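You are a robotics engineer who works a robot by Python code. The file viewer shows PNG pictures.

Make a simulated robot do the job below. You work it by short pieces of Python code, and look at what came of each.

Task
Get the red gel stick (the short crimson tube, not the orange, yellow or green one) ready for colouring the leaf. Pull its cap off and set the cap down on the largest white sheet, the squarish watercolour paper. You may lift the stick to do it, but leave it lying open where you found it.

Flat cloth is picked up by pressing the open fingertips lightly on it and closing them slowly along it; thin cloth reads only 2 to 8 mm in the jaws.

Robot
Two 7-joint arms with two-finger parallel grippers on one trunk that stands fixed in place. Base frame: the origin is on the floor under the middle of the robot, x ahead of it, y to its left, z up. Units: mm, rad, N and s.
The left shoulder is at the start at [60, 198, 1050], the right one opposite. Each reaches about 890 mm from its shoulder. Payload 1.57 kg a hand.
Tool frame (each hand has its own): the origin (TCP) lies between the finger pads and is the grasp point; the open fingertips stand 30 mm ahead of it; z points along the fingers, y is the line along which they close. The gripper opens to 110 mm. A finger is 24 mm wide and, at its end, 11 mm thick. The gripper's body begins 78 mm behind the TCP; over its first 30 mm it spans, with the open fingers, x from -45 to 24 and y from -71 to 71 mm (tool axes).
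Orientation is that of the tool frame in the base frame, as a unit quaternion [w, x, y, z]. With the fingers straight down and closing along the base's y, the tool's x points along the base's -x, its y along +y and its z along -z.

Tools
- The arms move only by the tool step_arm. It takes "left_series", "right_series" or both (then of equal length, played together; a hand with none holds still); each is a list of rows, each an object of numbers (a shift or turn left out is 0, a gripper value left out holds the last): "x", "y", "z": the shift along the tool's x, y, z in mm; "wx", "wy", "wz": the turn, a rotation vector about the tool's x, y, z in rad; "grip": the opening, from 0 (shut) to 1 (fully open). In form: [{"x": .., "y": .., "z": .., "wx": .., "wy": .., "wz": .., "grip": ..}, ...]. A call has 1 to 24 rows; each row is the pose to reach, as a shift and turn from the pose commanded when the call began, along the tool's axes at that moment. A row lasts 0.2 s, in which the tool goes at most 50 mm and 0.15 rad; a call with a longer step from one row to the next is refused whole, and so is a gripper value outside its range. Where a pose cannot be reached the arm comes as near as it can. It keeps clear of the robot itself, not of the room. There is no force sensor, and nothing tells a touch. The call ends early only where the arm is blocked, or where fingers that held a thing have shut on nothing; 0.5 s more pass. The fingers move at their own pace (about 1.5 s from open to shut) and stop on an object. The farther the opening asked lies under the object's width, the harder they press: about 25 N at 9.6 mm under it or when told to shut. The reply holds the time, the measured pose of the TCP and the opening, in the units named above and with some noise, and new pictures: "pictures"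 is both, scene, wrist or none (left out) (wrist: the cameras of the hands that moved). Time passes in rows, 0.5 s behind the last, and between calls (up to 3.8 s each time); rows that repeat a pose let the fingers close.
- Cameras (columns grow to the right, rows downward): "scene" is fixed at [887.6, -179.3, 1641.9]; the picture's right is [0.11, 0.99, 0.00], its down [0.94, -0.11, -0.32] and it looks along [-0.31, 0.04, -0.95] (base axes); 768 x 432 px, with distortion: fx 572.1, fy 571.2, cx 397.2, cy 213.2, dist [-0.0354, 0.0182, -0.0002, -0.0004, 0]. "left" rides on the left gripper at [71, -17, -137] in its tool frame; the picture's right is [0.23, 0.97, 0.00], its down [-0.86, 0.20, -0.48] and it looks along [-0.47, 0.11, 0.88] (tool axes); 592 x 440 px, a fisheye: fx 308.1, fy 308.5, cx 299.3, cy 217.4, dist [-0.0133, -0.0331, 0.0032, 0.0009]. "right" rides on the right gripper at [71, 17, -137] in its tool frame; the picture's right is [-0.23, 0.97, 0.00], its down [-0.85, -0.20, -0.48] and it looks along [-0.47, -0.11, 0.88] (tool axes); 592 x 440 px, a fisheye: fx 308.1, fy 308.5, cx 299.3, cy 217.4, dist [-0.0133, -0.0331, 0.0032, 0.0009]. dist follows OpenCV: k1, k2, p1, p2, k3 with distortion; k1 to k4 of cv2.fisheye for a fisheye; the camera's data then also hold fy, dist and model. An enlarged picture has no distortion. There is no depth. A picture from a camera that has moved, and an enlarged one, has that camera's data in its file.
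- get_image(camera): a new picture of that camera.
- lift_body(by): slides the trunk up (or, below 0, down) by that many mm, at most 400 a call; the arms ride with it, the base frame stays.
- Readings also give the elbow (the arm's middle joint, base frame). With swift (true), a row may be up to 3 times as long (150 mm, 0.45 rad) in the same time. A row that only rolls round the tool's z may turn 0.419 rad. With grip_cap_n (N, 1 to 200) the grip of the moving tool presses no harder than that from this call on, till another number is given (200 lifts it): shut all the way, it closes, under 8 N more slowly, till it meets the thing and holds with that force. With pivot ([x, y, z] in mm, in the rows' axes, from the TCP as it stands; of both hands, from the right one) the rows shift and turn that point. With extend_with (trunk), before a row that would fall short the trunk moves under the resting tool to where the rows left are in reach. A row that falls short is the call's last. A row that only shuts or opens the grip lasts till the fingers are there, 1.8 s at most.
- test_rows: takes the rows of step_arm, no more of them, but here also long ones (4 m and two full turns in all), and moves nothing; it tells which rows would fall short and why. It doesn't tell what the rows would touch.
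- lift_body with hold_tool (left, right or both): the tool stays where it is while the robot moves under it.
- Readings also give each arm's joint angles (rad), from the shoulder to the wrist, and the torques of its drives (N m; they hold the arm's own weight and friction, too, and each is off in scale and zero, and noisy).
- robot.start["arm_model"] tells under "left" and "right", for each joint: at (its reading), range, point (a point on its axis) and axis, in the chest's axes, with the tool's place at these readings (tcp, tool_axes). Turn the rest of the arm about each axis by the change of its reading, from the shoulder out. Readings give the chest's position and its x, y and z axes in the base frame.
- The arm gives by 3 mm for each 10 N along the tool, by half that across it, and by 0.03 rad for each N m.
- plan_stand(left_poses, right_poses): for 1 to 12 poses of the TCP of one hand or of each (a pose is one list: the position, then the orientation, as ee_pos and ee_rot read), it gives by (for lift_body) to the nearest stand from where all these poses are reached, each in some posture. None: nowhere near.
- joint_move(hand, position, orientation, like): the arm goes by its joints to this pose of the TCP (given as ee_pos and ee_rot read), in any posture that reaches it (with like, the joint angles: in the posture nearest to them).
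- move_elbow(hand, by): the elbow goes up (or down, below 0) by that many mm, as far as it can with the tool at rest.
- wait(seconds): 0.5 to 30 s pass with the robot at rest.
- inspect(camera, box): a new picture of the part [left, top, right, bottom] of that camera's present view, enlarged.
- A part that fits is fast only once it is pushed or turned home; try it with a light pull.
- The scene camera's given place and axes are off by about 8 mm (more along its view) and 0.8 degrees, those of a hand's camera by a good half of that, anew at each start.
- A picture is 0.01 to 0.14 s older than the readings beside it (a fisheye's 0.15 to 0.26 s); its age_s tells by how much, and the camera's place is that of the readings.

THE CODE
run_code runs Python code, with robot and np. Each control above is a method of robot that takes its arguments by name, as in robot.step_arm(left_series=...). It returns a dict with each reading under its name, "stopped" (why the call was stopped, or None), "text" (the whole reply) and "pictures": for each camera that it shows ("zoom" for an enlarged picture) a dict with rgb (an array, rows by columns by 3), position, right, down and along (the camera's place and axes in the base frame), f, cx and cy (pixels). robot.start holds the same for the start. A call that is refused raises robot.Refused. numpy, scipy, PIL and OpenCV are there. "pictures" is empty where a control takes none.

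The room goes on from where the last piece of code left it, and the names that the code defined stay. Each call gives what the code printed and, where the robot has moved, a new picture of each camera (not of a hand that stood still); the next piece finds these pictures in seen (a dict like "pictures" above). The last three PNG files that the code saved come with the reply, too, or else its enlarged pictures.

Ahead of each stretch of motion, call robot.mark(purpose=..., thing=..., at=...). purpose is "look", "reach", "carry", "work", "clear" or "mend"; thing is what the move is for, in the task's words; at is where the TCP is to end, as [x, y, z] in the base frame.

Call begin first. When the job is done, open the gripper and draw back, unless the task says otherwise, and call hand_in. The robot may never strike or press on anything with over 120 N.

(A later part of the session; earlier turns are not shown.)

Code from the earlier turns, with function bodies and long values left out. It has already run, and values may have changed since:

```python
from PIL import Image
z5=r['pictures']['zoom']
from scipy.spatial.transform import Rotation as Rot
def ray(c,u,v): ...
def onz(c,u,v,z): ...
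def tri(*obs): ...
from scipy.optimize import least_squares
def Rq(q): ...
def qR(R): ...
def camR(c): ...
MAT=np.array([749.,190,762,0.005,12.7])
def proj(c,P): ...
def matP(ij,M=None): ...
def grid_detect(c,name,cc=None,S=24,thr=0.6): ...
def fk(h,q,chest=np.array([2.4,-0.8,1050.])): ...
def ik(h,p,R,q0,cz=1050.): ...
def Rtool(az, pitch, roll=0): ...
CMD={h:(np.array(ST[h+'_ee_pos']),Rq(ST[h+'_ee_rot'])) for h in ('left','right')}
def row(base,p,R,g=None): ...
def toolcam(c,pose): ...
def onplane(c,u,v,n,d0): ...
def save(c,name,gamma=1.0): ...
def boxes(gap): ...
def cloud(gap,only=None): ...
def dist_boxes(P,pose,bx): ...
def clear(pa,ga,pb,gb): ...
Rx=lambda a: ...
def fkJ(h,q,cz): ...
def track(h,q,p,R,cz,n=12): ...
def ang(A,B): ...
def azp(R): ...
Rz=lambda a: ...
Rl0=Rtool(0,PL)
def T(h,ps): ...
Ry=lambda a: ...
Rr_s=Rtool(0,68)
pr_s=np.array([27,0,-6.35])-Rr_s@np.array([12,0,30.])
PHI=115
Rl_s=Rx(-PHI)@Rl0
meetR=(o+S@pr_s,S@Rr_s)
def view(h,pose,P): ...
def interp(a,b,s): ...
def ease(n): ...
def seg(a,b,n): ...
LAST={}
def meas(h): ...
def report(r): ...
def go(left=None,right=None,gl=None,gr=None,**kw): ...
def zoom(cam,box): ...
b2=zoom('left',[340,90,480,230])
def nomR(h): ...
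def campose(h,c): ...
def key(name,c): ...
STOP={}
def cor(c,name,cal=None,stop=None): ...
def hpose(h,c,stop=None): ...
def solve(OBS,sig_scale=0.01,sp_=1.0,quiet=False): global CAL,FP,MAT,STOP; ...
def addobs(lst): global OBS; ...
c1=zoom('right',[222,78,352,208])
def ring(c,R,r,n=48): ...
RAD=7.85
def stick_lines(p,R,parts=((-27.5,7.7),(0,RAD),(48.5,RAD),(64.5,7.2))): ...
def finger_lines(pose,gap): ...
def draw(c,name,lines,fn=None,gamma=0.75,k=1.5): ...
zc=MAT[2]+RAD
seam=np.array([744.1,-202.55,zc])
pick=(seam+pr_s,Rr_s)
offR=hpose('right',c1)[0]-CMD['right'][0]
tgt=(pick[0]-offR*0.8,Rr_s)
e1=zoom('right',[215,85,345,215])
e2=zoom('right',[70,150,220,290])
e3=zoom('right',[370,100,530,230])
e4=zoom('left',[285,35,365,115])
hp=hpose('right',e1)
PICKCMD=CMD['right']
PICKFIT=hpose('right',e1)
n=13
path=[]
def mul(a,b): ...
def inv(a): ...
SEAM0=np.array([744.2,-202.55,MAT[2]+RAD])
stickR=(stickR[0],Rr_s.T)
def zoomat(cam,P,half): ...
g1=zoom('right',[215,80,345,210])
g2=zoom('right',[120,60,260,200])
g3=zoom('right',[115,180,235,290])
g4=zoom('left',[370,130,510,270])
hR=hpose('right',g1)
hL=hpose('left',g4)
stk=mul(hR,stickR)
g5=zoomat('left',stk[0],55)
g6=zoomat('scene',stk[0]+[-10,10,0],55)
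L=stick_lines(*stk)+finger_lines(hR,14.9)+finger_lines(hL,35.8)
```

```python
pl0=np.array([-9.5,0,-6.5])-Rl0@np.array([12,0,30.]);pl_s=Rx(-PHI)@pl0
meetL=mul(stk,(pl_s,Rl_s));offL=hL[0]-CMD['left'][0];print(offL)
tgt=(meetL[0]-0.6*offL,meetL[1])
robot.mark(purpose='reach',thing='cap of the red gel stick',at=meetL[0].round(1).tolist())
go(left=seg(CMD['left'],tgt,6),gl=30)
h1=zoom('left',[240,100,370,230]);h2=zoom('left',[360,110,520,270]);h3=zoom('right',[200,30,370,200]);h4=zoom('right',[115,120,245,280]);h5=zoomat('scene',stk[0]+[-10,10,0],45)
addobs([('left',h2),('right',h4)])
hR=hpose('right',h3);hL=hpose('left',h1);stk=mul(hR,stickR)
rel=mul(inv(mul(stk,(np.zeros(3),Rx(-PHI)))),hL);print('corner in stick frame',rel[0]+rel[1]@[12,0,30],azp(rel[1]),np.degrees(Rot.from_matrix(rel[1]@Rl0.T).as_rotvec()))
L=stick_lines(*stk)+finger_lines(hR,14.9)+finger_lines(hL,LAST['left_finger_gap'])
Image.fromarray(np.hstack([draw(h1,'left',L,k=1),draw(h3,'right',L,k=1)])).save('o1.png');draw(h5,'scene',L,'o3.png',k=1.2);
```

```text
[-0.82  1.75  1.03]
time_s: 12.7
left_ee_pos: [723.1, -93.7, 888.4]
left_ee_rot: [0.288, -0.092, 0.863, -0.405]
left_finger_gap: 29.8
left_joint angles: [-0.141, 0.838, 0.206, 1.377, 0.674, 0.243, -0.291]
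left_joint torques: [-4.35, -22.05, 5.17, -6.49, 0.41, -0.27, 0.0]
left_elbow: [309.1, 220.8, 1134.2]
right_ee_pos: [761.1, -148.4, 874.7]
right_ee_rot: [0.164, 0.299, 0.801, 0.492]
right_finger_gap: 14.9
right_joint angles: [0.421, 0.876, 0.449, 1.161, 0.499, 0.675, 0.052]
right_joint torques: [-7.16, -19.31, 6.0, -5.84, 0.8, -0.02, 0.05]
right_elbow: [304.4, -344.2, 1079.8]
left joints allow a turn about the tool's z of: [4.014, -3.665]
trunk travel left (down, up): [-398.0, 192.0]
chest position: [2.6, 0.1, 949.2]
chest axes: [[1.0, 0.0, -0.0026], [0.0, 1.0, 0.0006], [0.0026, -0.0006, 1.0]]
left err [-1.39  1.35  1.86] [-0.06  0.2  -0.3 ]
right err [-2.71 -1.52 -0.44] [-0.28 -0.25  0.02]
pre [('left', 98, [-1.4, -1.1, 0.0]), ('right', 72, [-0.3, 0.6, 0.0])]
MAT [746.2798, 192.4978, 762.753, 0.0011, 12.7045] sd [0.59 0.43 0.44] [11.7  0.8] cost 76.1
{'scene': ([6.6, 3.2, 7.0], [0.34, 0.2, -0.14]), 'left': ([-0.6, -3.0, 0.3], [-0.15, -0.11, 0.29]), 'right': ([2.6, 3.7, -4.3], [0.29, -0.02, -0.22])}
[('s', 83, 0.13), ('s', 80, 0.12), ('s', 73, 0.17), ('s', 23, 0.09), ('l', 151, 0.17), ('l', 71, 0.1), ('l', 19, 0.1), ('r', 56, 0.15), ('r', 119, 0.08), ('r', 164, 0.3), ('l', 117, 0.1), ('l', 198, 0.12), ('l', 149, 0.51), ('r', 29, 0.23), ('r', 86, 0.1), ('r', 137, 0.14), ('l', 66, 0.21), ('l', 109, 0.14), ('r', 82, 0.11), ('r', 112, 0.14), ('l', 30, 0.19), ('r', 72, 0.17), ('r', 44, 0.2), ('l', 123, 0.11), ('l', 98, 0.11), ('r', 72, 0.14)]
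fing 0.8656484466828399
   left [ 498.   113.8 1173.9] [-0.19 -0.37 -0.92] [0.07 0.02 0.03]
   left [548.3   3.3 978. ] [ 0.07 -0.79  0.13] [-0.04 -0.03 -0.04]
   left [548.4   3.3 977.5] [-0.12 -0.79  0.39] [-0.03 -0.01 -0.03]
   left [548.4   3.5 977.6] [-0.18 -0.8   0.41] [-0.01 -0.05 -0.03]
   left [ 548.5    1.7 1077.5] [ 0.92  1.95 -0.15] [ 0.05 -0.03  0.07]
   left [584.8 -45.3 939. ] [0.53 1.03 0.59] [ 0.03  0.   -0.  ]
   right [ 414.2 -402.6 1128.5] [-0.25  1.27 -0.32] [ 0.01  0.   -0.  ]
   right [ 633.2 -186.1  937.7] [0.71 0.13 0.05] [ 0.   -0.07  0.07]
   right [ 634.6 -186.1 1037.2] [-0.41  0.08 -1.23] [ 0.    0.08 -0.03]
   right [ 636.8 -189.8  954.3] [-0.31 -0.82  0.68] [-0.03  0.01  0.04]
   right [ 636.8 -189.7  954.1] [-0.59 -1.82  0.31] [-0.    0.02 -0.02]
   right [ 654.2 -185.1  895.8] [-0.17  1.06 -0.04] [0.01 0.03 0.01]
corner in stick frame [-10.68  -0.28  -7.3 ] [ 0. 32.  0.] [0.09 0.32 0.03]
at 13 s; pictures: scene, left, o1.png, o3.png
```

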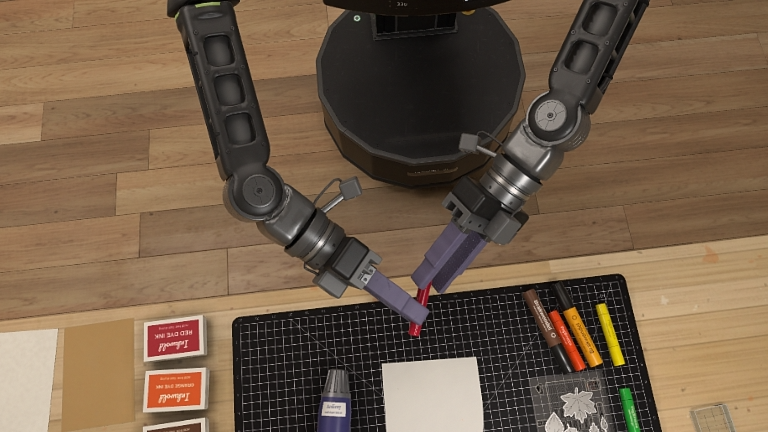

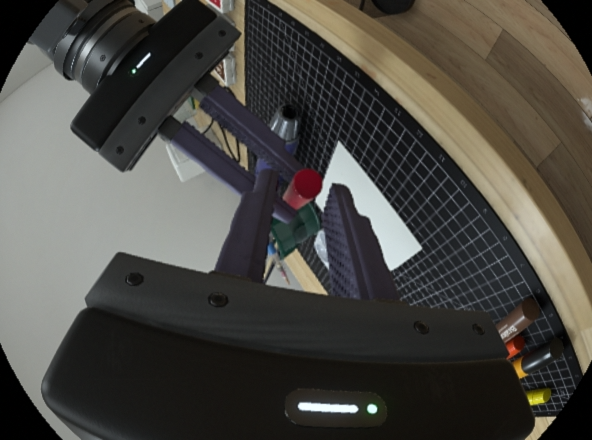

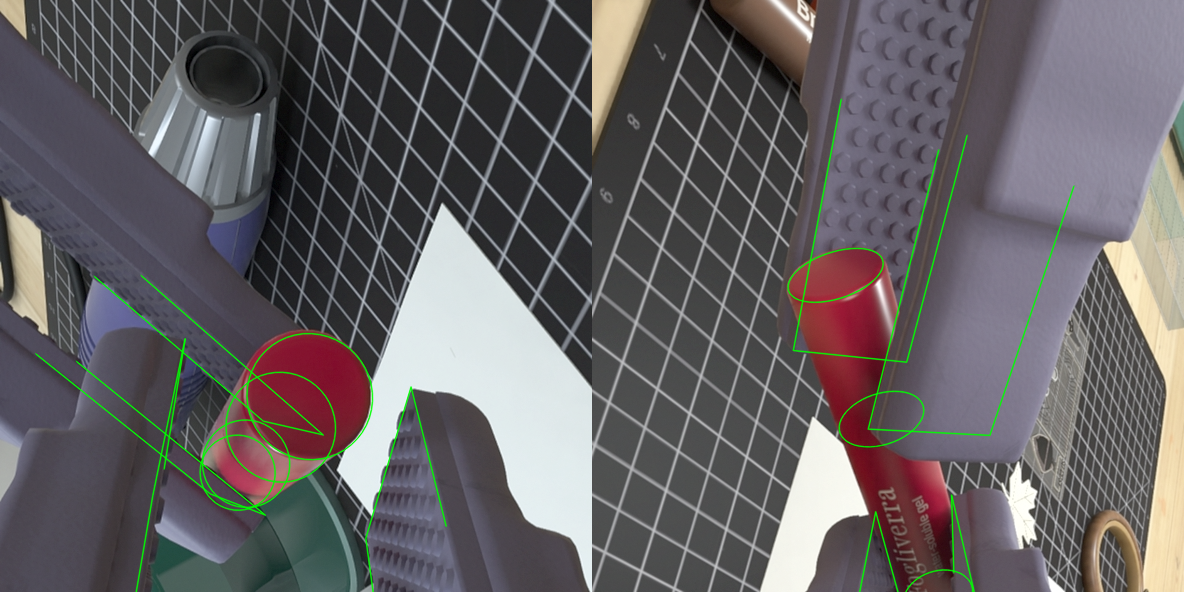

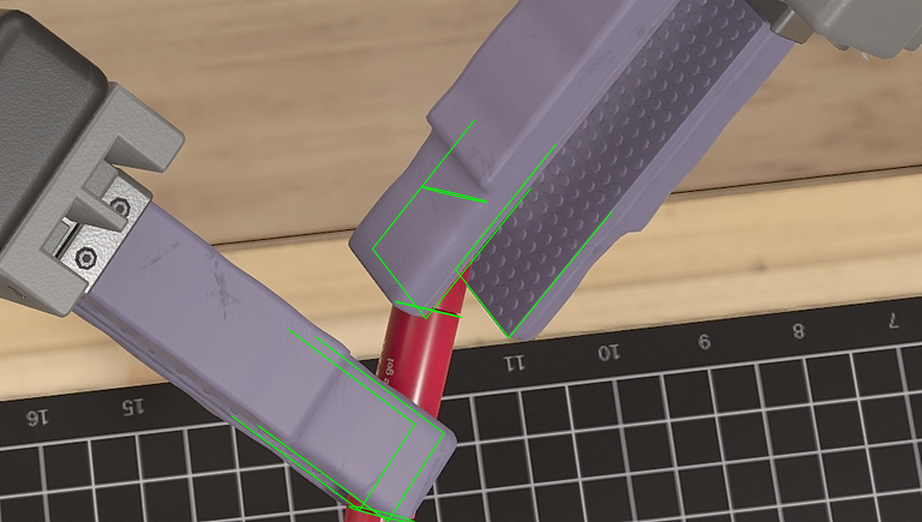

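```python
capL=mul(inv(hL),mul(stk,(np.zeros(3),Rx(-PHI))));capL[0][1]=0
pulled=(CMD['left'][0]-42*stk[1][:,0],CMD['left'][1])
go(left=[CMD['left']],gl=0)
assert 11<LAST['left_finger_gap']<17
robot.mark(purpose='work',thing='cap of the red gel stick',at=pulled[0].round(1).tolist())
go(left=seg(CMD['left'],pulled,9))
i1=zoom('right',[190,10,390,210]);i2=zoom('left',[250,130,350,230]);i3=zoomat('scene',stk[0]+[-20,10,0],50)
hR=hpose('right',i1);hL=hpose('left',i2)
CAPP=((-27.5,7.7),(0,RAD))
draw(i1,'right',stick_lines(*mul(hR,stickR))[1:],'o1.png',k=1);draw(i2,'left',stick_lines(*mul(hL,capL),CAPP),'o2.png',k=1);save(i3,'o3.png')
```

```text
time_s: 14.5
left_ee_pos: [723.3, -94.8, 888.5]
left_ee_rot: [0.291, -0.094, 0.862, -0.404]
left_finger_gap: 14.7
left_joint angles: [-0.138, 0.838, 0.211, 1.382, 0.674, 0.232, -0.297]
left_joint torques: [-4.66, -22.0, 4.41, -7.39, 0.24, -0.3, 0.05]
left_elbow: [309.1, 220.8, 1134.2]
right_ee_pos: [761.1, -148.0, 875.0]
right_ee_rot: [0.163, 0.299, 0.8, 0.494]
right_finger_gap: 14.9
right_joint angles: [0.421, 0.876, 0.45, 1.161, 0.501, 0.675, 0.054]
right_joint torques: [-6.07, -19.11, 5.41, -5.58, 0.64, -0.24, -0.01]
right_elbow: [304.4, -344.2, 1079.8]
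left joints allow a turn about the tool's z of: [4.014, -3.665]
trunk travel left (down, up): [-398.0, 192.0]
chest position: [2.6, 0.1, 949.2]
chest axes: [[1.0, 0.0, -0.0026], [0.0, 1.0, 0.0007], [0.0026, -0.0007, 1.0]]
left err [-1.19  0.25  1.96] [-0.04 -0.03  0.08]
right err [-2.71 -1.12 -0.14] [-0.   -0.25  0.08]
time_s: 16.8
left_ee_pos: [686.1, -79.7, 896.6]
left_ee_rot: [0.29, -0.094, 0.862, -0.404]
left_finger_gap: 14.7
left_joint angles: [-0.038, 0.716, 0.326, 1.587, 0.696, 0.152, -0.36]
left_joint torques: [-4.01, -19.95, 5.9, -6.22, 0.21, -0.08, 0.0]
left_elbow: [288.1, 254.5, 1152.0]
right_ee_pos: [761.2, -148.4, 874.8]
right_ee_rot: [0.163, 0.299, 0.801, 0.492]
right_finger_gap: 14.9
right_joint angles: [0.421, 0.878, 0.449, 1.157, 0.501, 0.677, 0.056]
right_joint torques: [-6.85, -19.96, 6.05, -5.54, 0.84, -0.03, 0.04]
right_elbow: [300.8, -342.1, 1079.8]
left joints allow a turn about the tool's z of: [4.189, -3.84]
trunk travel left (down, up): [-398.0, 192.0]
chest position: [2.5, 0.1, 949.2]
chest axes: [[1.0, 0.0, -0.0026], [0.0, 1.0, 0.0006], [0.0026, -0.0006, 1.0]]
left err [0.27 1.3  1.58] [-0.05  0.07  0.03]
right err [-2.61 -1.52 -0.34] [-0.24 -0.16  0.07]
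at 17 s; pictures: scene, left, o1.png, o2.png, o3.png
```

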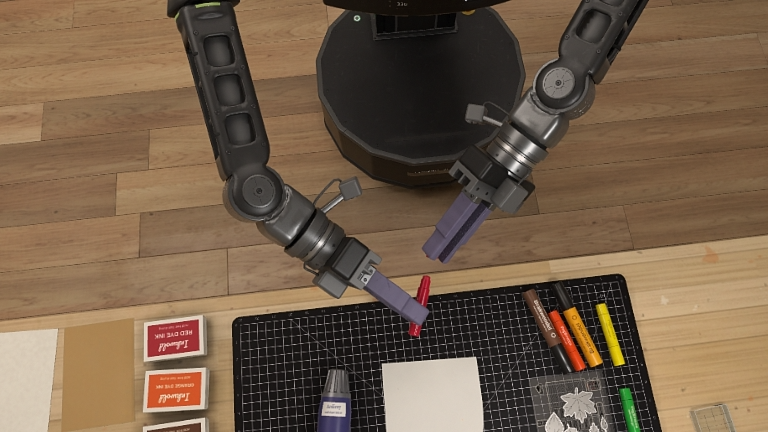

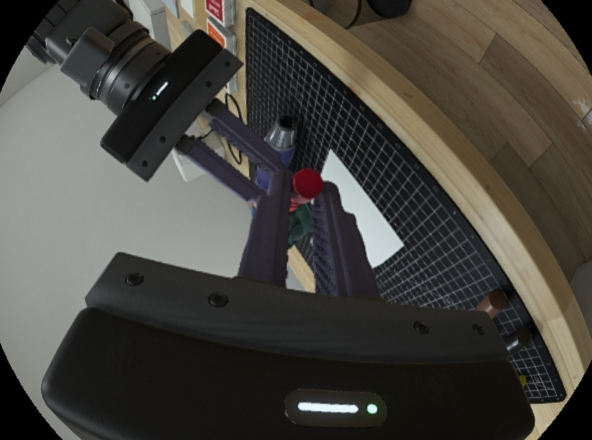

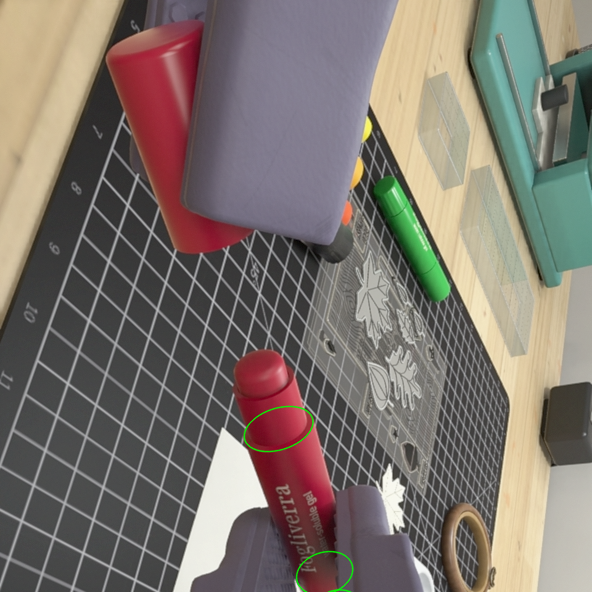

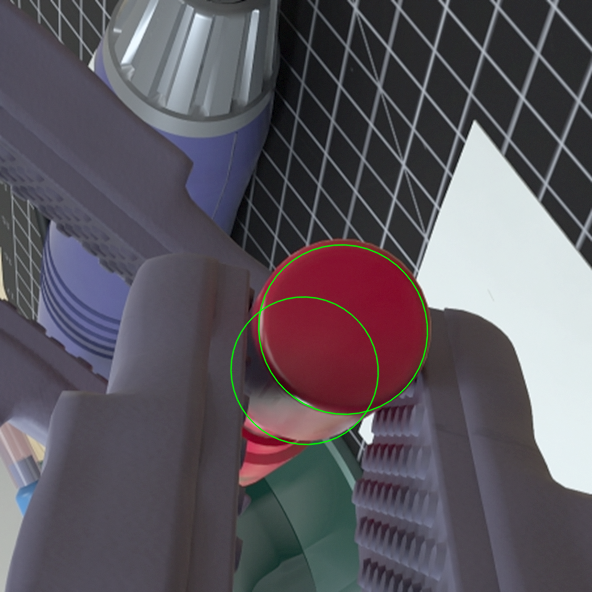

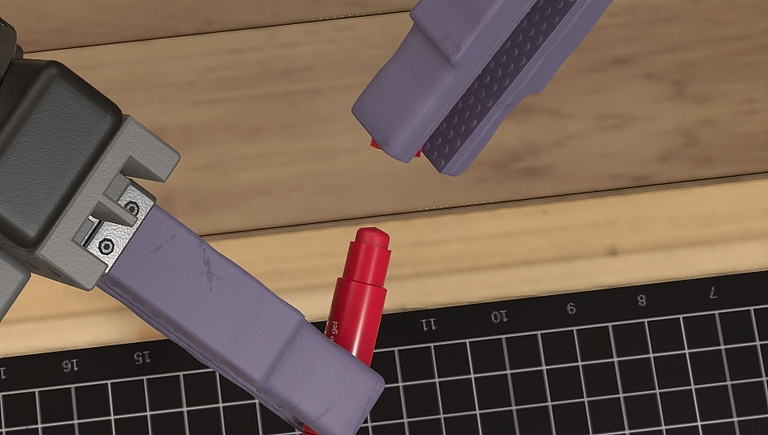

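```python
s5=cor(z5,'scene');l2=cor(b2,'left')
for n,a,b in [('c1',(111,110),(163,126)),('c2',(552,79),(398,380)),('m1',(187,231),(159,226)),('m2',(487,375),(238,433))]:
    print(n,tri((s5,*a),(l2,*b)))
print('m1',tri((s5,187,231),(cor(i2,'left'),491,296)),'c1',tri((s5,111,110),(cor(i2,'left'),474,121)))
print(MAT[2])
Sp=Rz(-20); capc=np.array([866,-107,MAT[2]+0.4+RAD])
place=mul((capc+Sp@[13.7,0,0],Sp),inv(capL));print(place[0],azp(place[1]),'tip clearance',min(l[:,2].min() for l in finger_lines(place,15))-MAT[2]-0.4)
for d in ([0,0,0],[0,0,40],[0,0,70],[-10,-20,60],[-15,-25,75],[-10,-40,60]):
    print(d,clear((PICKCMD[0]+d,PICKCMD[1]),16,place,36),clear((PICKCMD[0]+d,PICKCMD[1]),16,(place[0]+[0,0,25],place[1]),36))
j1=zoom('left',[320,140,450,280]);j2=zoom('scene',[440,350,510,432])
```

```text
c1 (array([ 827.47, -184.98,  762.85]), [0.1, 0.1])
c2 (array([833.76, -44.92, 763.37]), [0.16, 0.16])
m1 (array([ 866.65, -165.09,  762.76]), [0.26, 0.26])
m2 (array([919.06, -78.35, 762.85]), [0.16, 0.16])
m1 (array([ 866.67, -164.99,  762.68]), [0.36, 0.36]) c1 (array([ 827.62, -184.68,  762.92]), [0.44, 0.44])
762.7530081024047
[ 851.03 -101.6   789.88] [-20.  32.   0.] tip clearance 0.5388896130926696
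[0, 0, 0] (np.float64(-7.8), np.float64(58.9)) (np.float64(-13.9), np.float64(61.8))
[0, 0, 40] (np.float64(25.8), np.float64(59.8)) (np.float64(3.5), np.float64(58.8))
[0, 0, 70] (np.float64(28.8), np.float64(63.6)) (np.float64(25.9), np.float64(60.6))
[-10, -20, 60] (np.float64(46.4), np.float64(83.4)) (np.float64(28.5), np.float64(81.2))
[-15, -25, 75] (np.float64(55.9), np.float64(91.5)) (np.float64(45.0), np.float64(88.9))
[-10, -40, 60] (np.float64(58.6), np.float64(102.5)) (np.float64(41.2), np.float64(100.2))
at 17 s; pictures: 156_zoom.png, 157_zoom.png
```

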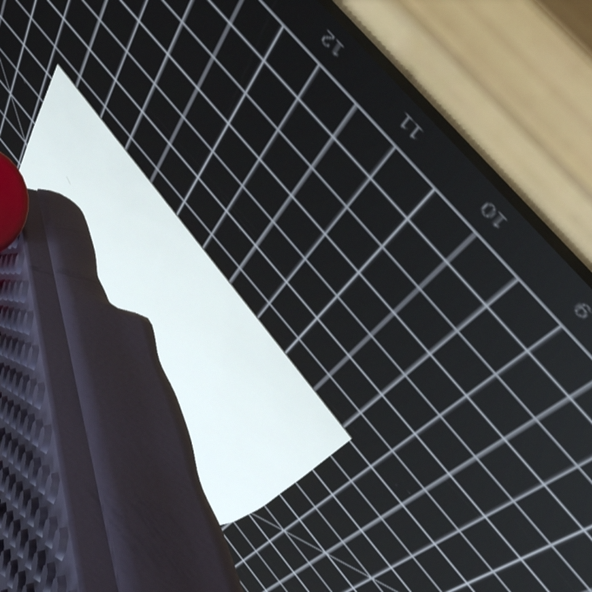

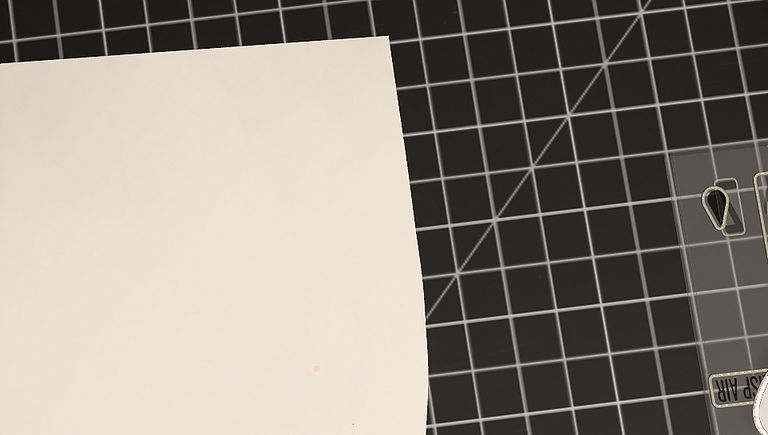

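```python
capc=np.array([866,-107,MAT[2]+0.3+RAD]);place=mul((capc+Sp@[13.7,0,0],Sp),inv(capL))
waitR=(PICKCMD[0]+[-10,-28,68],PICKCMD[1]);preL=(place[0]+[0,0,14],place[1])
n=18;sm=lambda t:(1-np.cos(np.pi*np.clip(t,0,1)))/2
pR=[];pL=[]
for i in range(1,n+1):
    t=min(1,i/12);pR.append(interp(CMD['right'],waitR,0.6*sm(t)+0.4*t))
    t=i/n;s=sm((t-0.12)/0.83);p,R=interp(CMD['left'],preL,s);R=interp(CMD['left'],preL,sm(t/0.85))[1]
    p=p.copy();p[2]=CMD['left'][0][2]+(preL[0][2]-CMD['left'][0][2])*sm(t);p[1]+=22*np.sin(np.pi*sm(t/0.95));pL.append((p,R))
cl=[]
for a,b in zip(pR,pL):
    sp=np.vstack(stick_lines(*mul(a,stickR),((-18,6),(0,8),(24,8),(48,8),(64,8))))
    cl.append(list(clear(a,16,b,16))+[dist_boxes(sp,b,boxes(16)),(cloud(16,slice(0,4))@b[1].T+b[0])[:,2].min()])
cl=np.array(cl);print(cl.T.round(0))
assert cl[:,0].min()>30 and cl[:,1].min()>25 and cl[:,2].min()>15
robot.mark(purpose='carry',thing='cap, to the watercolour paper',at=place[0].round(1).tolist())
go(left=pL,right=pR)
```

```text
[[ 75.  76.  78.  80.  81.  83.  82.  70.  58.  48.  45.  42.  39.  39.
   42.  45.  47.  48.]
 [ 56.  59.  62.  64.  67.  71.  76.  82.  91. 100. 104. 105. 103. 102.
  101. 101. 100. 100.]
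 [ 25.  29.  35.  39.  46.  59.  75.  90. 103. 111. 109. 103.  93.  86.
   80.  77.  76.  75.]
 [869. 869. 867. 865. 863. 858. 850. 842. 834. 826. 818. 811. 805. 800.
  795. 792. 790. 789.]]
time_s: 21.3
left_ee_pos: [850.4, -100.0, 805.7]
left_ee_rot: [0.474, 0.151, 0.863, -0.085]
left_finger_gap: 14.7
left_joint angles: [-0.506, 1.461, -0.586, 0.576, 0.435, 0.281, -0.183]
left_joint torques: [-5.35, -25.82, -1.51, -8.19, 0.07, -0.74, 0.06]
left_elbow: [339.8, 75.4, 999.0]
right_ee_pos: [760.2, -229.6, 864.7]
right_ee_rot: [0.192, 0.001, 0.981, -0.002]
right_finger_gap: 14.9
right_joint angles: [-0.077, 0.934, -0.108, 0.782, -0.291, 1.047, 0.058]
right_joint torques: [-7.75, -19.92, 1.4, -7.59, 0.03, -0.49, 0.01]
right_elbow: [328.5, -231.5, 1100.7]
left joints allow a turn about the tool's z of: [3.316, -3.491]
right joints allow a turn about the tool's z of: [3.142, -3.142]
trunk travel left (down, up): [-398.0, 192.0]
chest position: [2.8, 0.0, 949.2]
chest axes: [[1.0, 0.0, -0.0029], [0.0, 1.0, 0.0008], [0.0029, -0.0008, 1.0]]
left err [-0.63  1.6   1.92] [-0.24  0.19  0.01]
right err [-2.45  0.45  0.99] [-0.2  -0.15 -0.16]
at 21 s; pictures: scene, right, left
```

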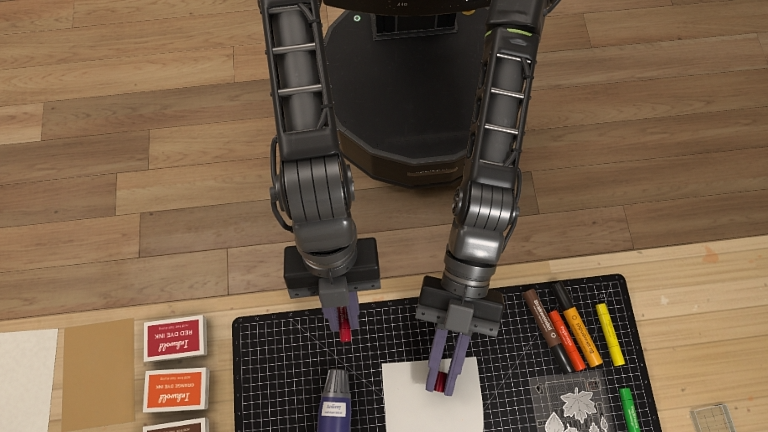

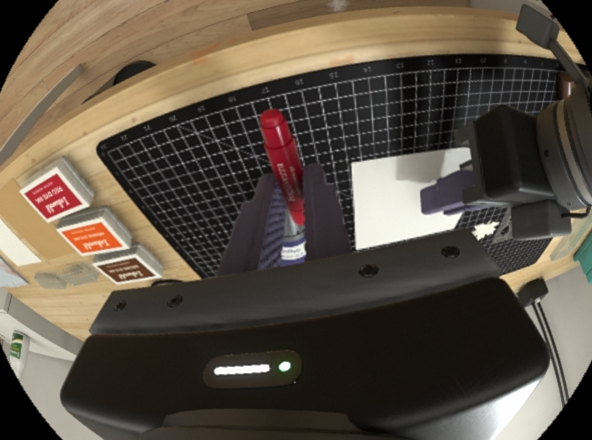

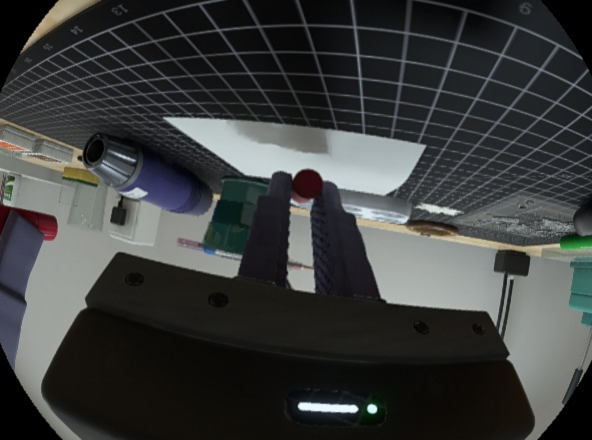

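```python
k1=zoom('left',[100,0,300,200]);k2=zoom('left',[300,0,520,220]);k3=zoom('right',[310,60,440,190]);k4=zoom('right',[110,100,260,250])
k5=zoom('left',[260,135,360,235]);k6=zoom('scene',[410,340,490,410]);k7=zoom('right',[405,155,485,235])
addobs([('left',k1),('left',k2),('right',k3),('right',k4)])
hL=hpose('left',k1);hR=hpose('right',k3);cp=mul(hL,capL)
print('cap',cp[0],cp[1][:,0],'gap under cap',cp[0][2]-RAD-MAT[2],'tips',[l[:,2].min()-MAT[2] for l in finger_lines(hL,15)],'off',hL[0]-CMD['left'][0],hR[0]-CMD['right'][0])
L=stick_lines(*cp,CAPP)+finger_lines(hL,14.7)
Image.fromarray(np.hstack([draw(k5,'left',L,k=1,gamma=.6),draw(k7,'right',L,k=1)])).save('o1.png');draw(k6,'scene',L,'o3.png',k=1.2);
```

```text
pre [('left', 45, [1.4, -1.9, 0.0]), ('left', 100, [2.1, -1.0, 0.0]), ('right', 57, [0.8, -0.0, 0.0]), ('right', 97, [0.4, -0.6, 0.0])]
MAT [746.3357, 192.2485, 762.9324, 0.0005, 12.702] sd [0.56 0.41 0.42] [11.71  0.8 ] cost 83.5
{'scene': ([6.3, 3.1, 7.0], [0.34, 0.21, -0.11]), 'left': ([-0.6, -3.0, 0.4], [-0.13, -0.11, 0.31]), 'right': ([2.6, 3.6, -4.4], [0.28, -0.04, -0.22])}
[('s', 83, 0.13), ('s', 80, 0.12), ('s', 73, 0.17), ('s', 23, 0.09), ('l', 151, 0.17), ('l', 71, 0.1), ('l', 19, 0.1), ('r', 56, 0.15), ('r', 119, 0.08), ('r', 164, 0.3), ('l', 117, 0.1), ('l', 198, 0.12), ('l', 149, 0.51), ('r', 29, 0.23), ('r', 86, 0.1), ('r', 137, 0.14), ('l', 66, 0.21), ('l', 109, 0.14), ('r', 82, 0.11), ('r', 112, 0.14), ('l', 30, 0.19), ('r', 72, 0.17), ('r', 44, 0.2), ('l', 123, 0.11), ('l', 98, 0.11), ('r', 72, 0.14), ('l', 115, 0.18), ('l', 105, 0.24), ('r', 57, 0.17), ('r', 97, 0.13)]
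fing 0.8749198902355336
   left [ 498.   113.8 1173.9] [-0.11 -0.52 -0.76] [ 0.07 -0.01  0.02]
   left [548.3   3.3 978. ] [-0.   -0.95  0.31] [-0.06 -0.04 -0.05]
   left [548.4   3.3 977.5] [-0.18 -0.95  0.56] [-0.04 -0.01 -0.04]
   left [548.4   3.5 977.6] [-0.24 -0.98  0.57] [-0.02 -0.06 -0.03]
   left [ 548.5    1.7 1077.5] [0.85 1.79 0.01] [ 0.04 -0.04  0.07]
   left [584.8 -45.3 939. ] [0.44 0.85 0.77] [ 0.02  0.   -0.01]
   left [698.7 -65.3 819.7] [ 1.08  1.68 -1.05] [0.05 0.01 0.06]
   right [ 414.2 -402.6 1128.5] [-0.47  1.28 -0.19] [ 0.01  0.01 -0.  ]
   right [ 633.2 -186.1  937.7] [ 0.63 -0.06  0.16] [ 0.02 -0.06  0.05]
   right [ 634.6 -186.1 1037.2] [-0.49 -0.12 -1.15] [ 0.02  0.09 -0.05]
   right [ 636.8 -189.8  954.3] [-0.34 -0.99  0.78] [-0.02  0.01  0.02]
   right [ 636.8 -189.7  954.1] [-0.62 -1.99  0.41] [ 0.01  0.02 -0.04]
   right [ 643.2 -212.8  963.6] [-0.17  0.18 -0.59] [-0.08  0.01  0.06]
   right [ 654.2 -185.1  895.8] [-0.25  0.85  0.08] [ 0.02  0.04 -0.01]
cap [ 878.07 -109.68  786.54] [ 0.94 -0.34 -0.  ] gap under cap 15.761771649000934 tips [np.float64(16.300362061846272), np.float64(16.326824129832517)] off [-0.83  1.93  1.64] [-1.97 -0.07 -0.47]
at 21 s; pictures: o1.png, o3.png
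```

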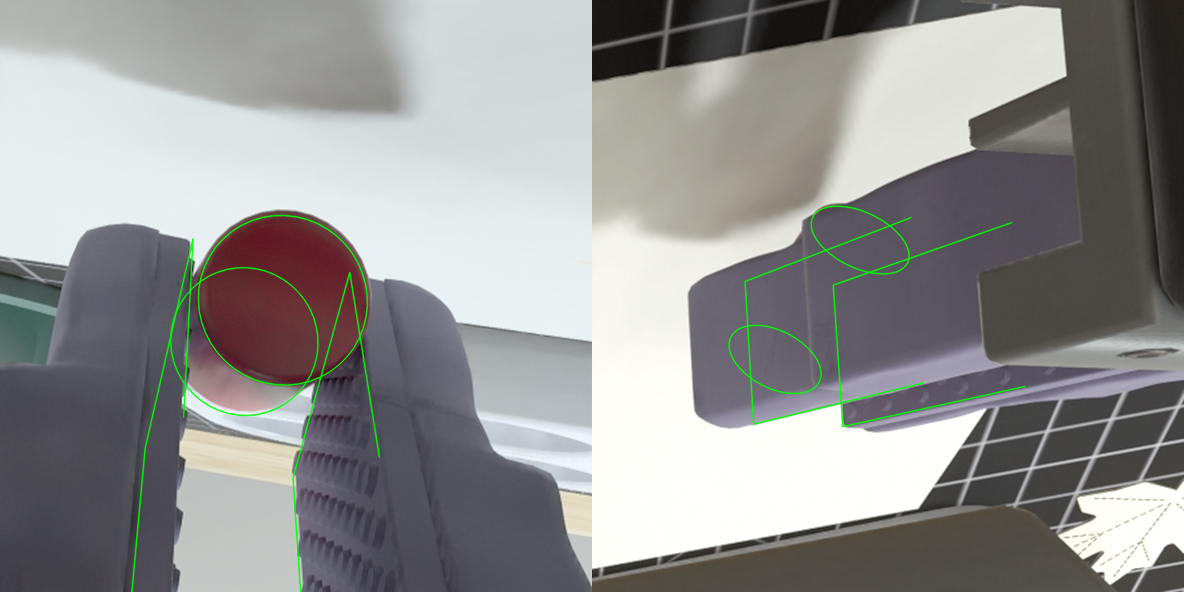

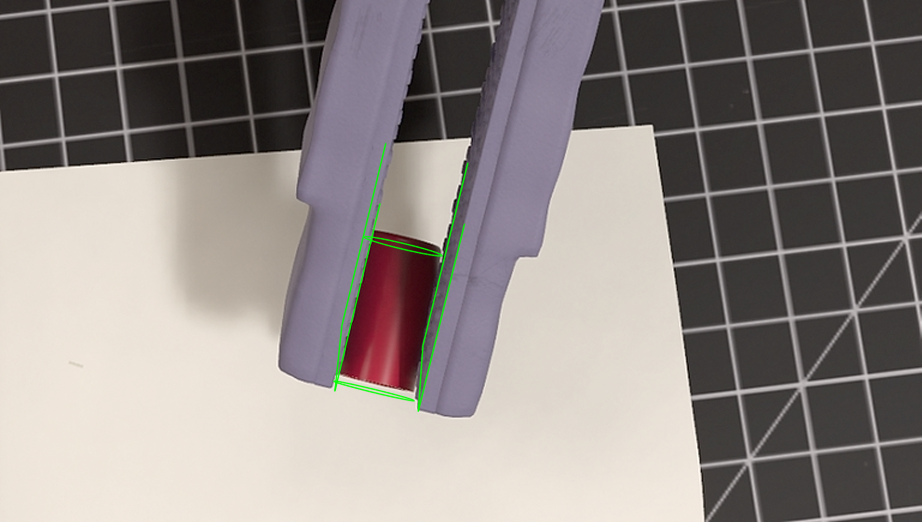

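```python
tgt=(CMD['left'][0]+[0,0,-15.3],CMD['left'][1])
robot.mark(purpose='carry',thing='cap, to the watercolour paper',at=place[0].round(1).tolist())
go(left=seg(CMD['left'],tgt,4))
def locate(h,boxes_):
    cs=[zoom(h,b) for b in boxes_];k=key(h,cs[0])
    for it in range(3):
        ob=[(c,*grid_detect(c,h)) for c in cs];ob=[x for x in ob if len(x[1])>5]
        def res(e):
            out=[e[:3],e[3:]/0.002]
            for c,ij,uv in ob:
                cc=cor(c,h,None,{k:e});P=matP(ij);d=np.linalg.norm(P-cc['position'],axis=1).mean();out.append(((proj(cc,P)-uv)*d/cc['f']/0.2*min(1,np.sqrt(10/len(ij)))).ravel())
            return np.concatenate(out)
        s=least_squares(res,np.zeros(6),loss='soft_l1',x_scale='jac');STOP[k]=s.x
    print('locate',[len(x[1]) for x in ob],s.x[:3],round(s.cost,1));return hpose(h,cs[0])
hL=locate('left',[[100,0,300,200],[300,0,520,220]]);cp=mul(hL,capL)
print('cap',cp[0],cp[1][:,0],'gap under cap',cp[0][2]-RAD-MAT[2],'tips',[l[:,2].min()-MAT[2] for l in finger_lines(hL,15)])
m1=zoom('left',[260,135,360,235]);save(m1,'o1.png',0.7)
```

```text
time_s: 22.4
left_ee_pos: [849.7, -100.4, 790.1]
left_ee_rot: [0.475, 0.151, 0.863, -0.085]
left_finger_gap: 14.7
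left_joint angles: [-0.494, 1.484, -0.574, 0.574, 0.435, 0.255, -0.192]
left_joint torques: [-5.55, -24.21, -1.26, -7.19, 0.08, -0.58, 0.07]
left_elbow: [346.4, 73.4, 990.8]
right_ee_pos: [760.1, -229.6, 864.6]
right_ee_rot: [0.192, 0.0, 0.981, -0.001]
right_finger_gap: 14.9
right_joint angles: [-0.077, 0.934, -0.108, 0.782, -0.291, 1.047, 0.058]
right_joint torques: [-7.27, -19.67, 1.64, -7.59, 0.03, -0.47, 0.01]
right_elbow: [330.5, -235.6, 1098.3]
left joints allow a turn about the tool's z of: [3.491, -3.491]
trunk travel left (down, up): [-398.0, 192.0]
chest position: [2.8, 0.0, 949.3]
chest axes: [[1.0, 0.0, -0.0028], [0.0, 1.0, 0.0008], [0.0028, -0.0008, 1.0]]
left err [-1.33  1.2   1.62] [-0.26  0.09  0.02]
right err [-2.55  0.45  0.89] [-0.11 -0.15 -0.02]
locate [94, 79] [-0.26  0.99  1.45] 3.0
cap [ 877.19 -110.1   771.97] [ 0.94 -0.34 -0.  ] gap under cap 1.1903698483180278 tips [np.float64(1.7370299828821771), np.float64(1.7678499125539702)]
at 22 s; pictures: scene, left, o1.png
```

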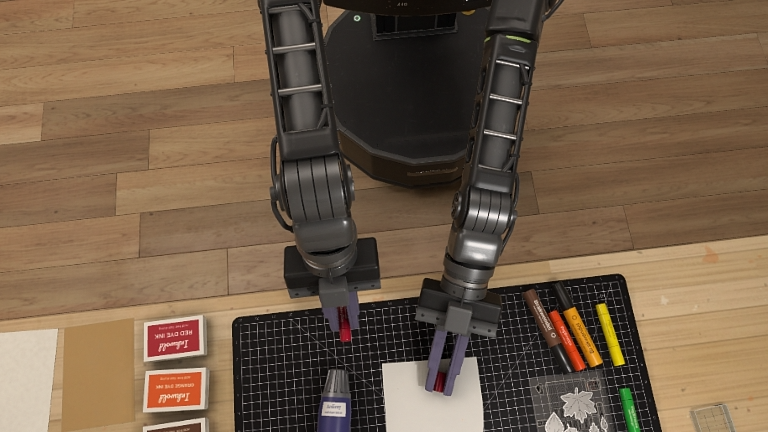

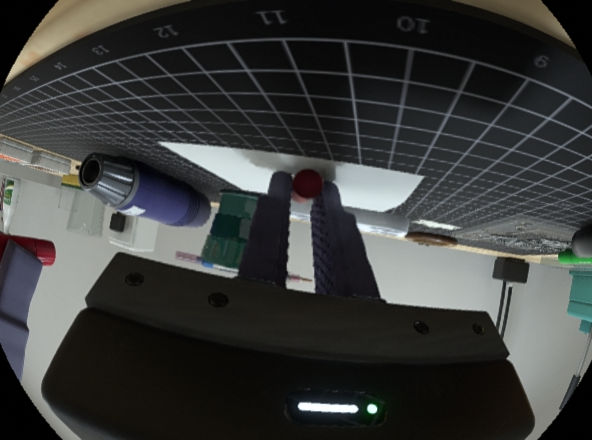

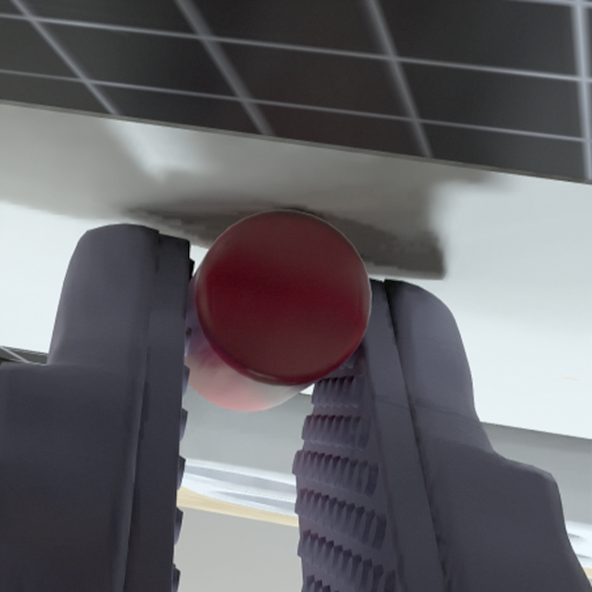

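```python
awayL=(np.array([735,0,900.]),Rtool(-18,42))
robot.mark(purpose='clear',thing='cap on the watercolour paper',at=awayL[0].tolist())
go(left=[CMD['left']],gl=25)
m2=zoom('left',[260,135,360,235]);m3=zoom('scene',[410,340,490,410]);save(m2,'o1.png',0.7);save(m3,'o2.png',0.8)
```

```text
time_s: 23.4
left_ee_pos: [849.4, -100.5, 790.0]
left_ee_rot: [0.476, 0.151, 0.862, -0.085]
left_finger_gap: 25.1
left_joint angles: [-0.496, 1.482, -0.571, 0.579, 0.435, 0.25, -0.194]
left_joint torques: [-4.67, -23.67, -1.22, -6.47, 0.05, -0.39, 0.03]
left_elbow: [343.2, 76.6, 990.3]
right_ee_pos: [760.1, -229.6, 864.5]
right_ee_rot: [0.192, 0.0, 0.981, -0.001]
right_finger_gap: 14.9
right_joint angles: [-0.077, 0.935, -0.108, 0.78, -0.291, 1.049, 0.058]
right_joint torques: [-7.53, -19.76, 1.48, -7.66, 0.06, -0.56, 0.01]
right_elbow: [329.1, -235.4, 1098.2]
left joints allow a turn about the tool's z of: [3.491, -3.491]
trunk travel left (down, up): [-398.0, 192.0]
chest position: [2.7, 0.0, 949.2]
chest axes: [[1.0, 0.0, -0.0027], [0.0, 1.0, 0.0008], [0.0027, -0.0008, 1.0]]
left err [-1.63  1.1   1.52] [-0.29 -0.07  0.01]
right err [-2.55  0.45  0.79] [-0.11 -0.15 -0.02]
at 23 s; pictures: scene, left, o1.png, o2.png
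```

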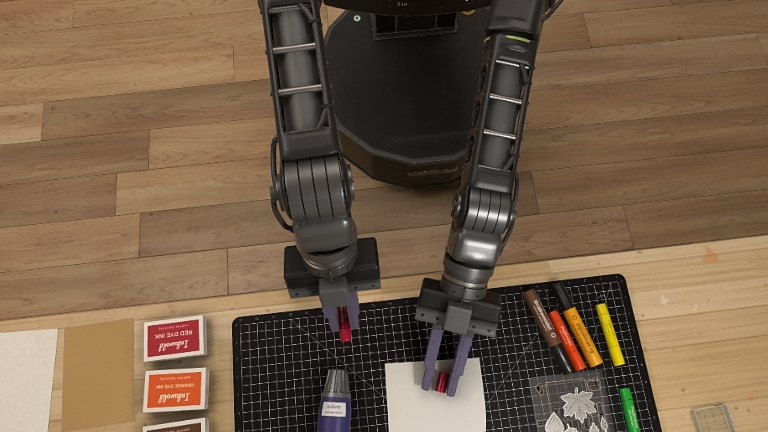

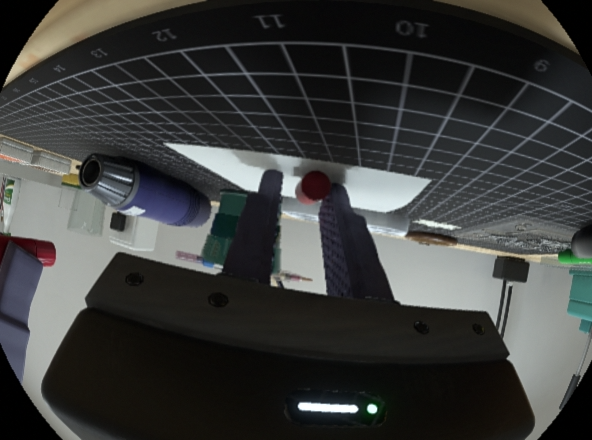

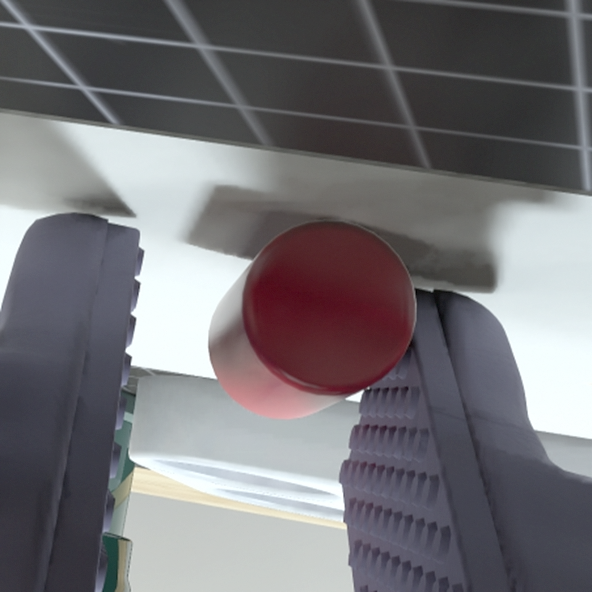

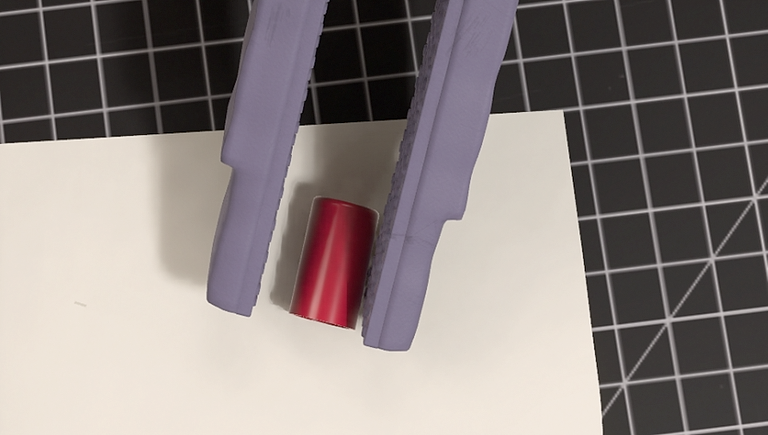

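```python
p0,R0=CMD['left'];ey=R0[:,1]
pL=[(p0+[0,0,3]+0.7*ey,R0),(p0+[0,0,11]+2.5*ey,R0)]
a=(p0+[0,0,24]+3.5*ey,R0);pL.append((a[0]+[-3,1,0],R0))
for s,sz in zip([.1,.26,.46,.66,.84,.95,1],[.22,.44,.64,.8,.91,.98,1]):
    p,R=interp(a,awayL,s);p=p.copy();p[2]=a[0][2]+(awayL[0][2]-a[0][2])*sz;pL.append((p,R))
cl=np.array([clear(CMD['right'],16,b,60) for b in pL]);print(cl.T);assert cl.min()>25
go(left=pL,gl=[25,25,40]+[60]*7)
n1=zoom('scene',[410,340,490,410]);save(n1,'o2.png',0.8)
robot.mark(purpose='carry',thing='open red gel stick, back where it lay',at=PICKFIT[0].round(1).tolist())
p0=CMD['right'][0];p1=PICKCMD[0]+[0,0,0.3];n=8;pR=[]
for i in range(1,n+1):
    t=i/n;p=p0+(p1-p0)*sm(t/0.75);p[2]=p0[2]+(p1[2]-p0[2])*(1-(1-sm(t))**1.3);pR.append((p,PICKCMD[1]))
go(right=pR)
hR=locate('right',[[70,150,220,290],[370,100,530,230]]);st=mul(hR,stickR)
print('stick',st[0],st[1][:,0],'vs pick pose',hR[0]-hpose('right',e1)[0])
n2=zoom('right',[215,85,345,215]);draw(n2,'right',stick_lines(np.array([744.2,-202.55,MAT[2]+RAD]),np.eye(3)),'o1.png',k=1);
```

```text
[[ 56.2  52.9  42.5  34.9  40.2  52.4  70.9  87.7  98.7 104.1]
 [ 80.7  81.4  81.7  85.4  93.7 106.8 124.2 140.8 151.7 156.7]]
time_s: 25.9
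left_ee_pos: [734.4, -0.2, 901.1]
left_ee_rot: [0.402, 0.144, 0.902, -0.066]
left_finger_gap: 60.1
left_joint angles: [-0.749, 0.801, -0.632, 1.438, 0.433, 0.284, -0.384]
left_joint torques: [-4.15, -19.23, -1.08, -7.4, 0.04, -0.63, 0.0]
left_elbow: [252.5, 124.3, 1185.9]
right_ee_pos: [760.2, -229.4, 864.5]
right_ee_rot: [0.192, 0.0, 0.981, -0.001]
right_finger_gap: 14.9
right_joint angles: [-0.077, 0.937, -0.108, 0.78, -0.291, 1.047, 0.058]
right_joint torques: [-7.51, -20.49, 1.74, -7.38, 0.02, -0.52, 0.0]
right_elbow: [329.1, -235.4, 1098.2]
left joints allow a turn about the tool's z of: [3.665, -3.84]
trunk travel left (down, up): [-398.0, 192.0]
chest position: [2.6, 0.2, 949.7]
chest axes: [[1.0, 0.0, -0.0026], [0.0, 1.0, 0.0006], [0.0026, -0.0006, 1.0]]
left err [-0.6 -0.2  1.1] [-0.2  -0.01 -0.22]
right err [-2.45  0.65  0.79] [-0.11 -0.15 -0.02]
time_s: 27.8
left_ee_pos: [734.3, 0.3, 901.5]
left_ee_rot: [0.402, 0.144, 0.902, -0.066]
left_finger_gap: 60.1
left_joint angles: [-0.749, 0.799, -0.634, 1.438, 0.431, 0.286, -0.384]
left_joint torques: [-4.12, -17.77, -0.78, -7.79, 0.15, -0.66, 0.01]
left_elbow: [252.5, 124.3, 1185.9]
right_ee_pos: [770.5, -199.9, 796.5]
right_ee_rot: [0.192, 0.0, 0.981, -0.001]
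right_finger_gap: 14.9
right_joint angles: [-0.089, 1.044, -0.122, 0.805, -0.302, 0.927, 0.113]
right_joint torques: [-7.01, -20.17, 1.48, -7.33, 0.03, -0.35, 0.0]
right_elbow: [343.1, -223.9, 1073.2]
right joints allow a turn about the tool's z of: [3.142, -3.316]
trunk travel left (down, up): [-398.0, 192.0]
chest position: [2.6, 0.3, 949.7]
chest axes: [[1.0, 0.0, -0.0026], [0.0, 1.0, 0.0004], [0.0026, -0.0004, 1.0]]
left err [-0.7  0.3  1.5] [-0.2  -0.01 -0.22]
right err [-2.15  2.15  0.49] [-0.11 -0.15 -0.02]
locate [89, 106] [0.4  0.73 0.19] 1.5
stick [ 743.25 -200.81  770.58] [ 1. -0.  0.] vs pick pose [-1.18  1.61  0.36]
at 28 s; pictures: scene, right, left, o2.png, o1.png
```

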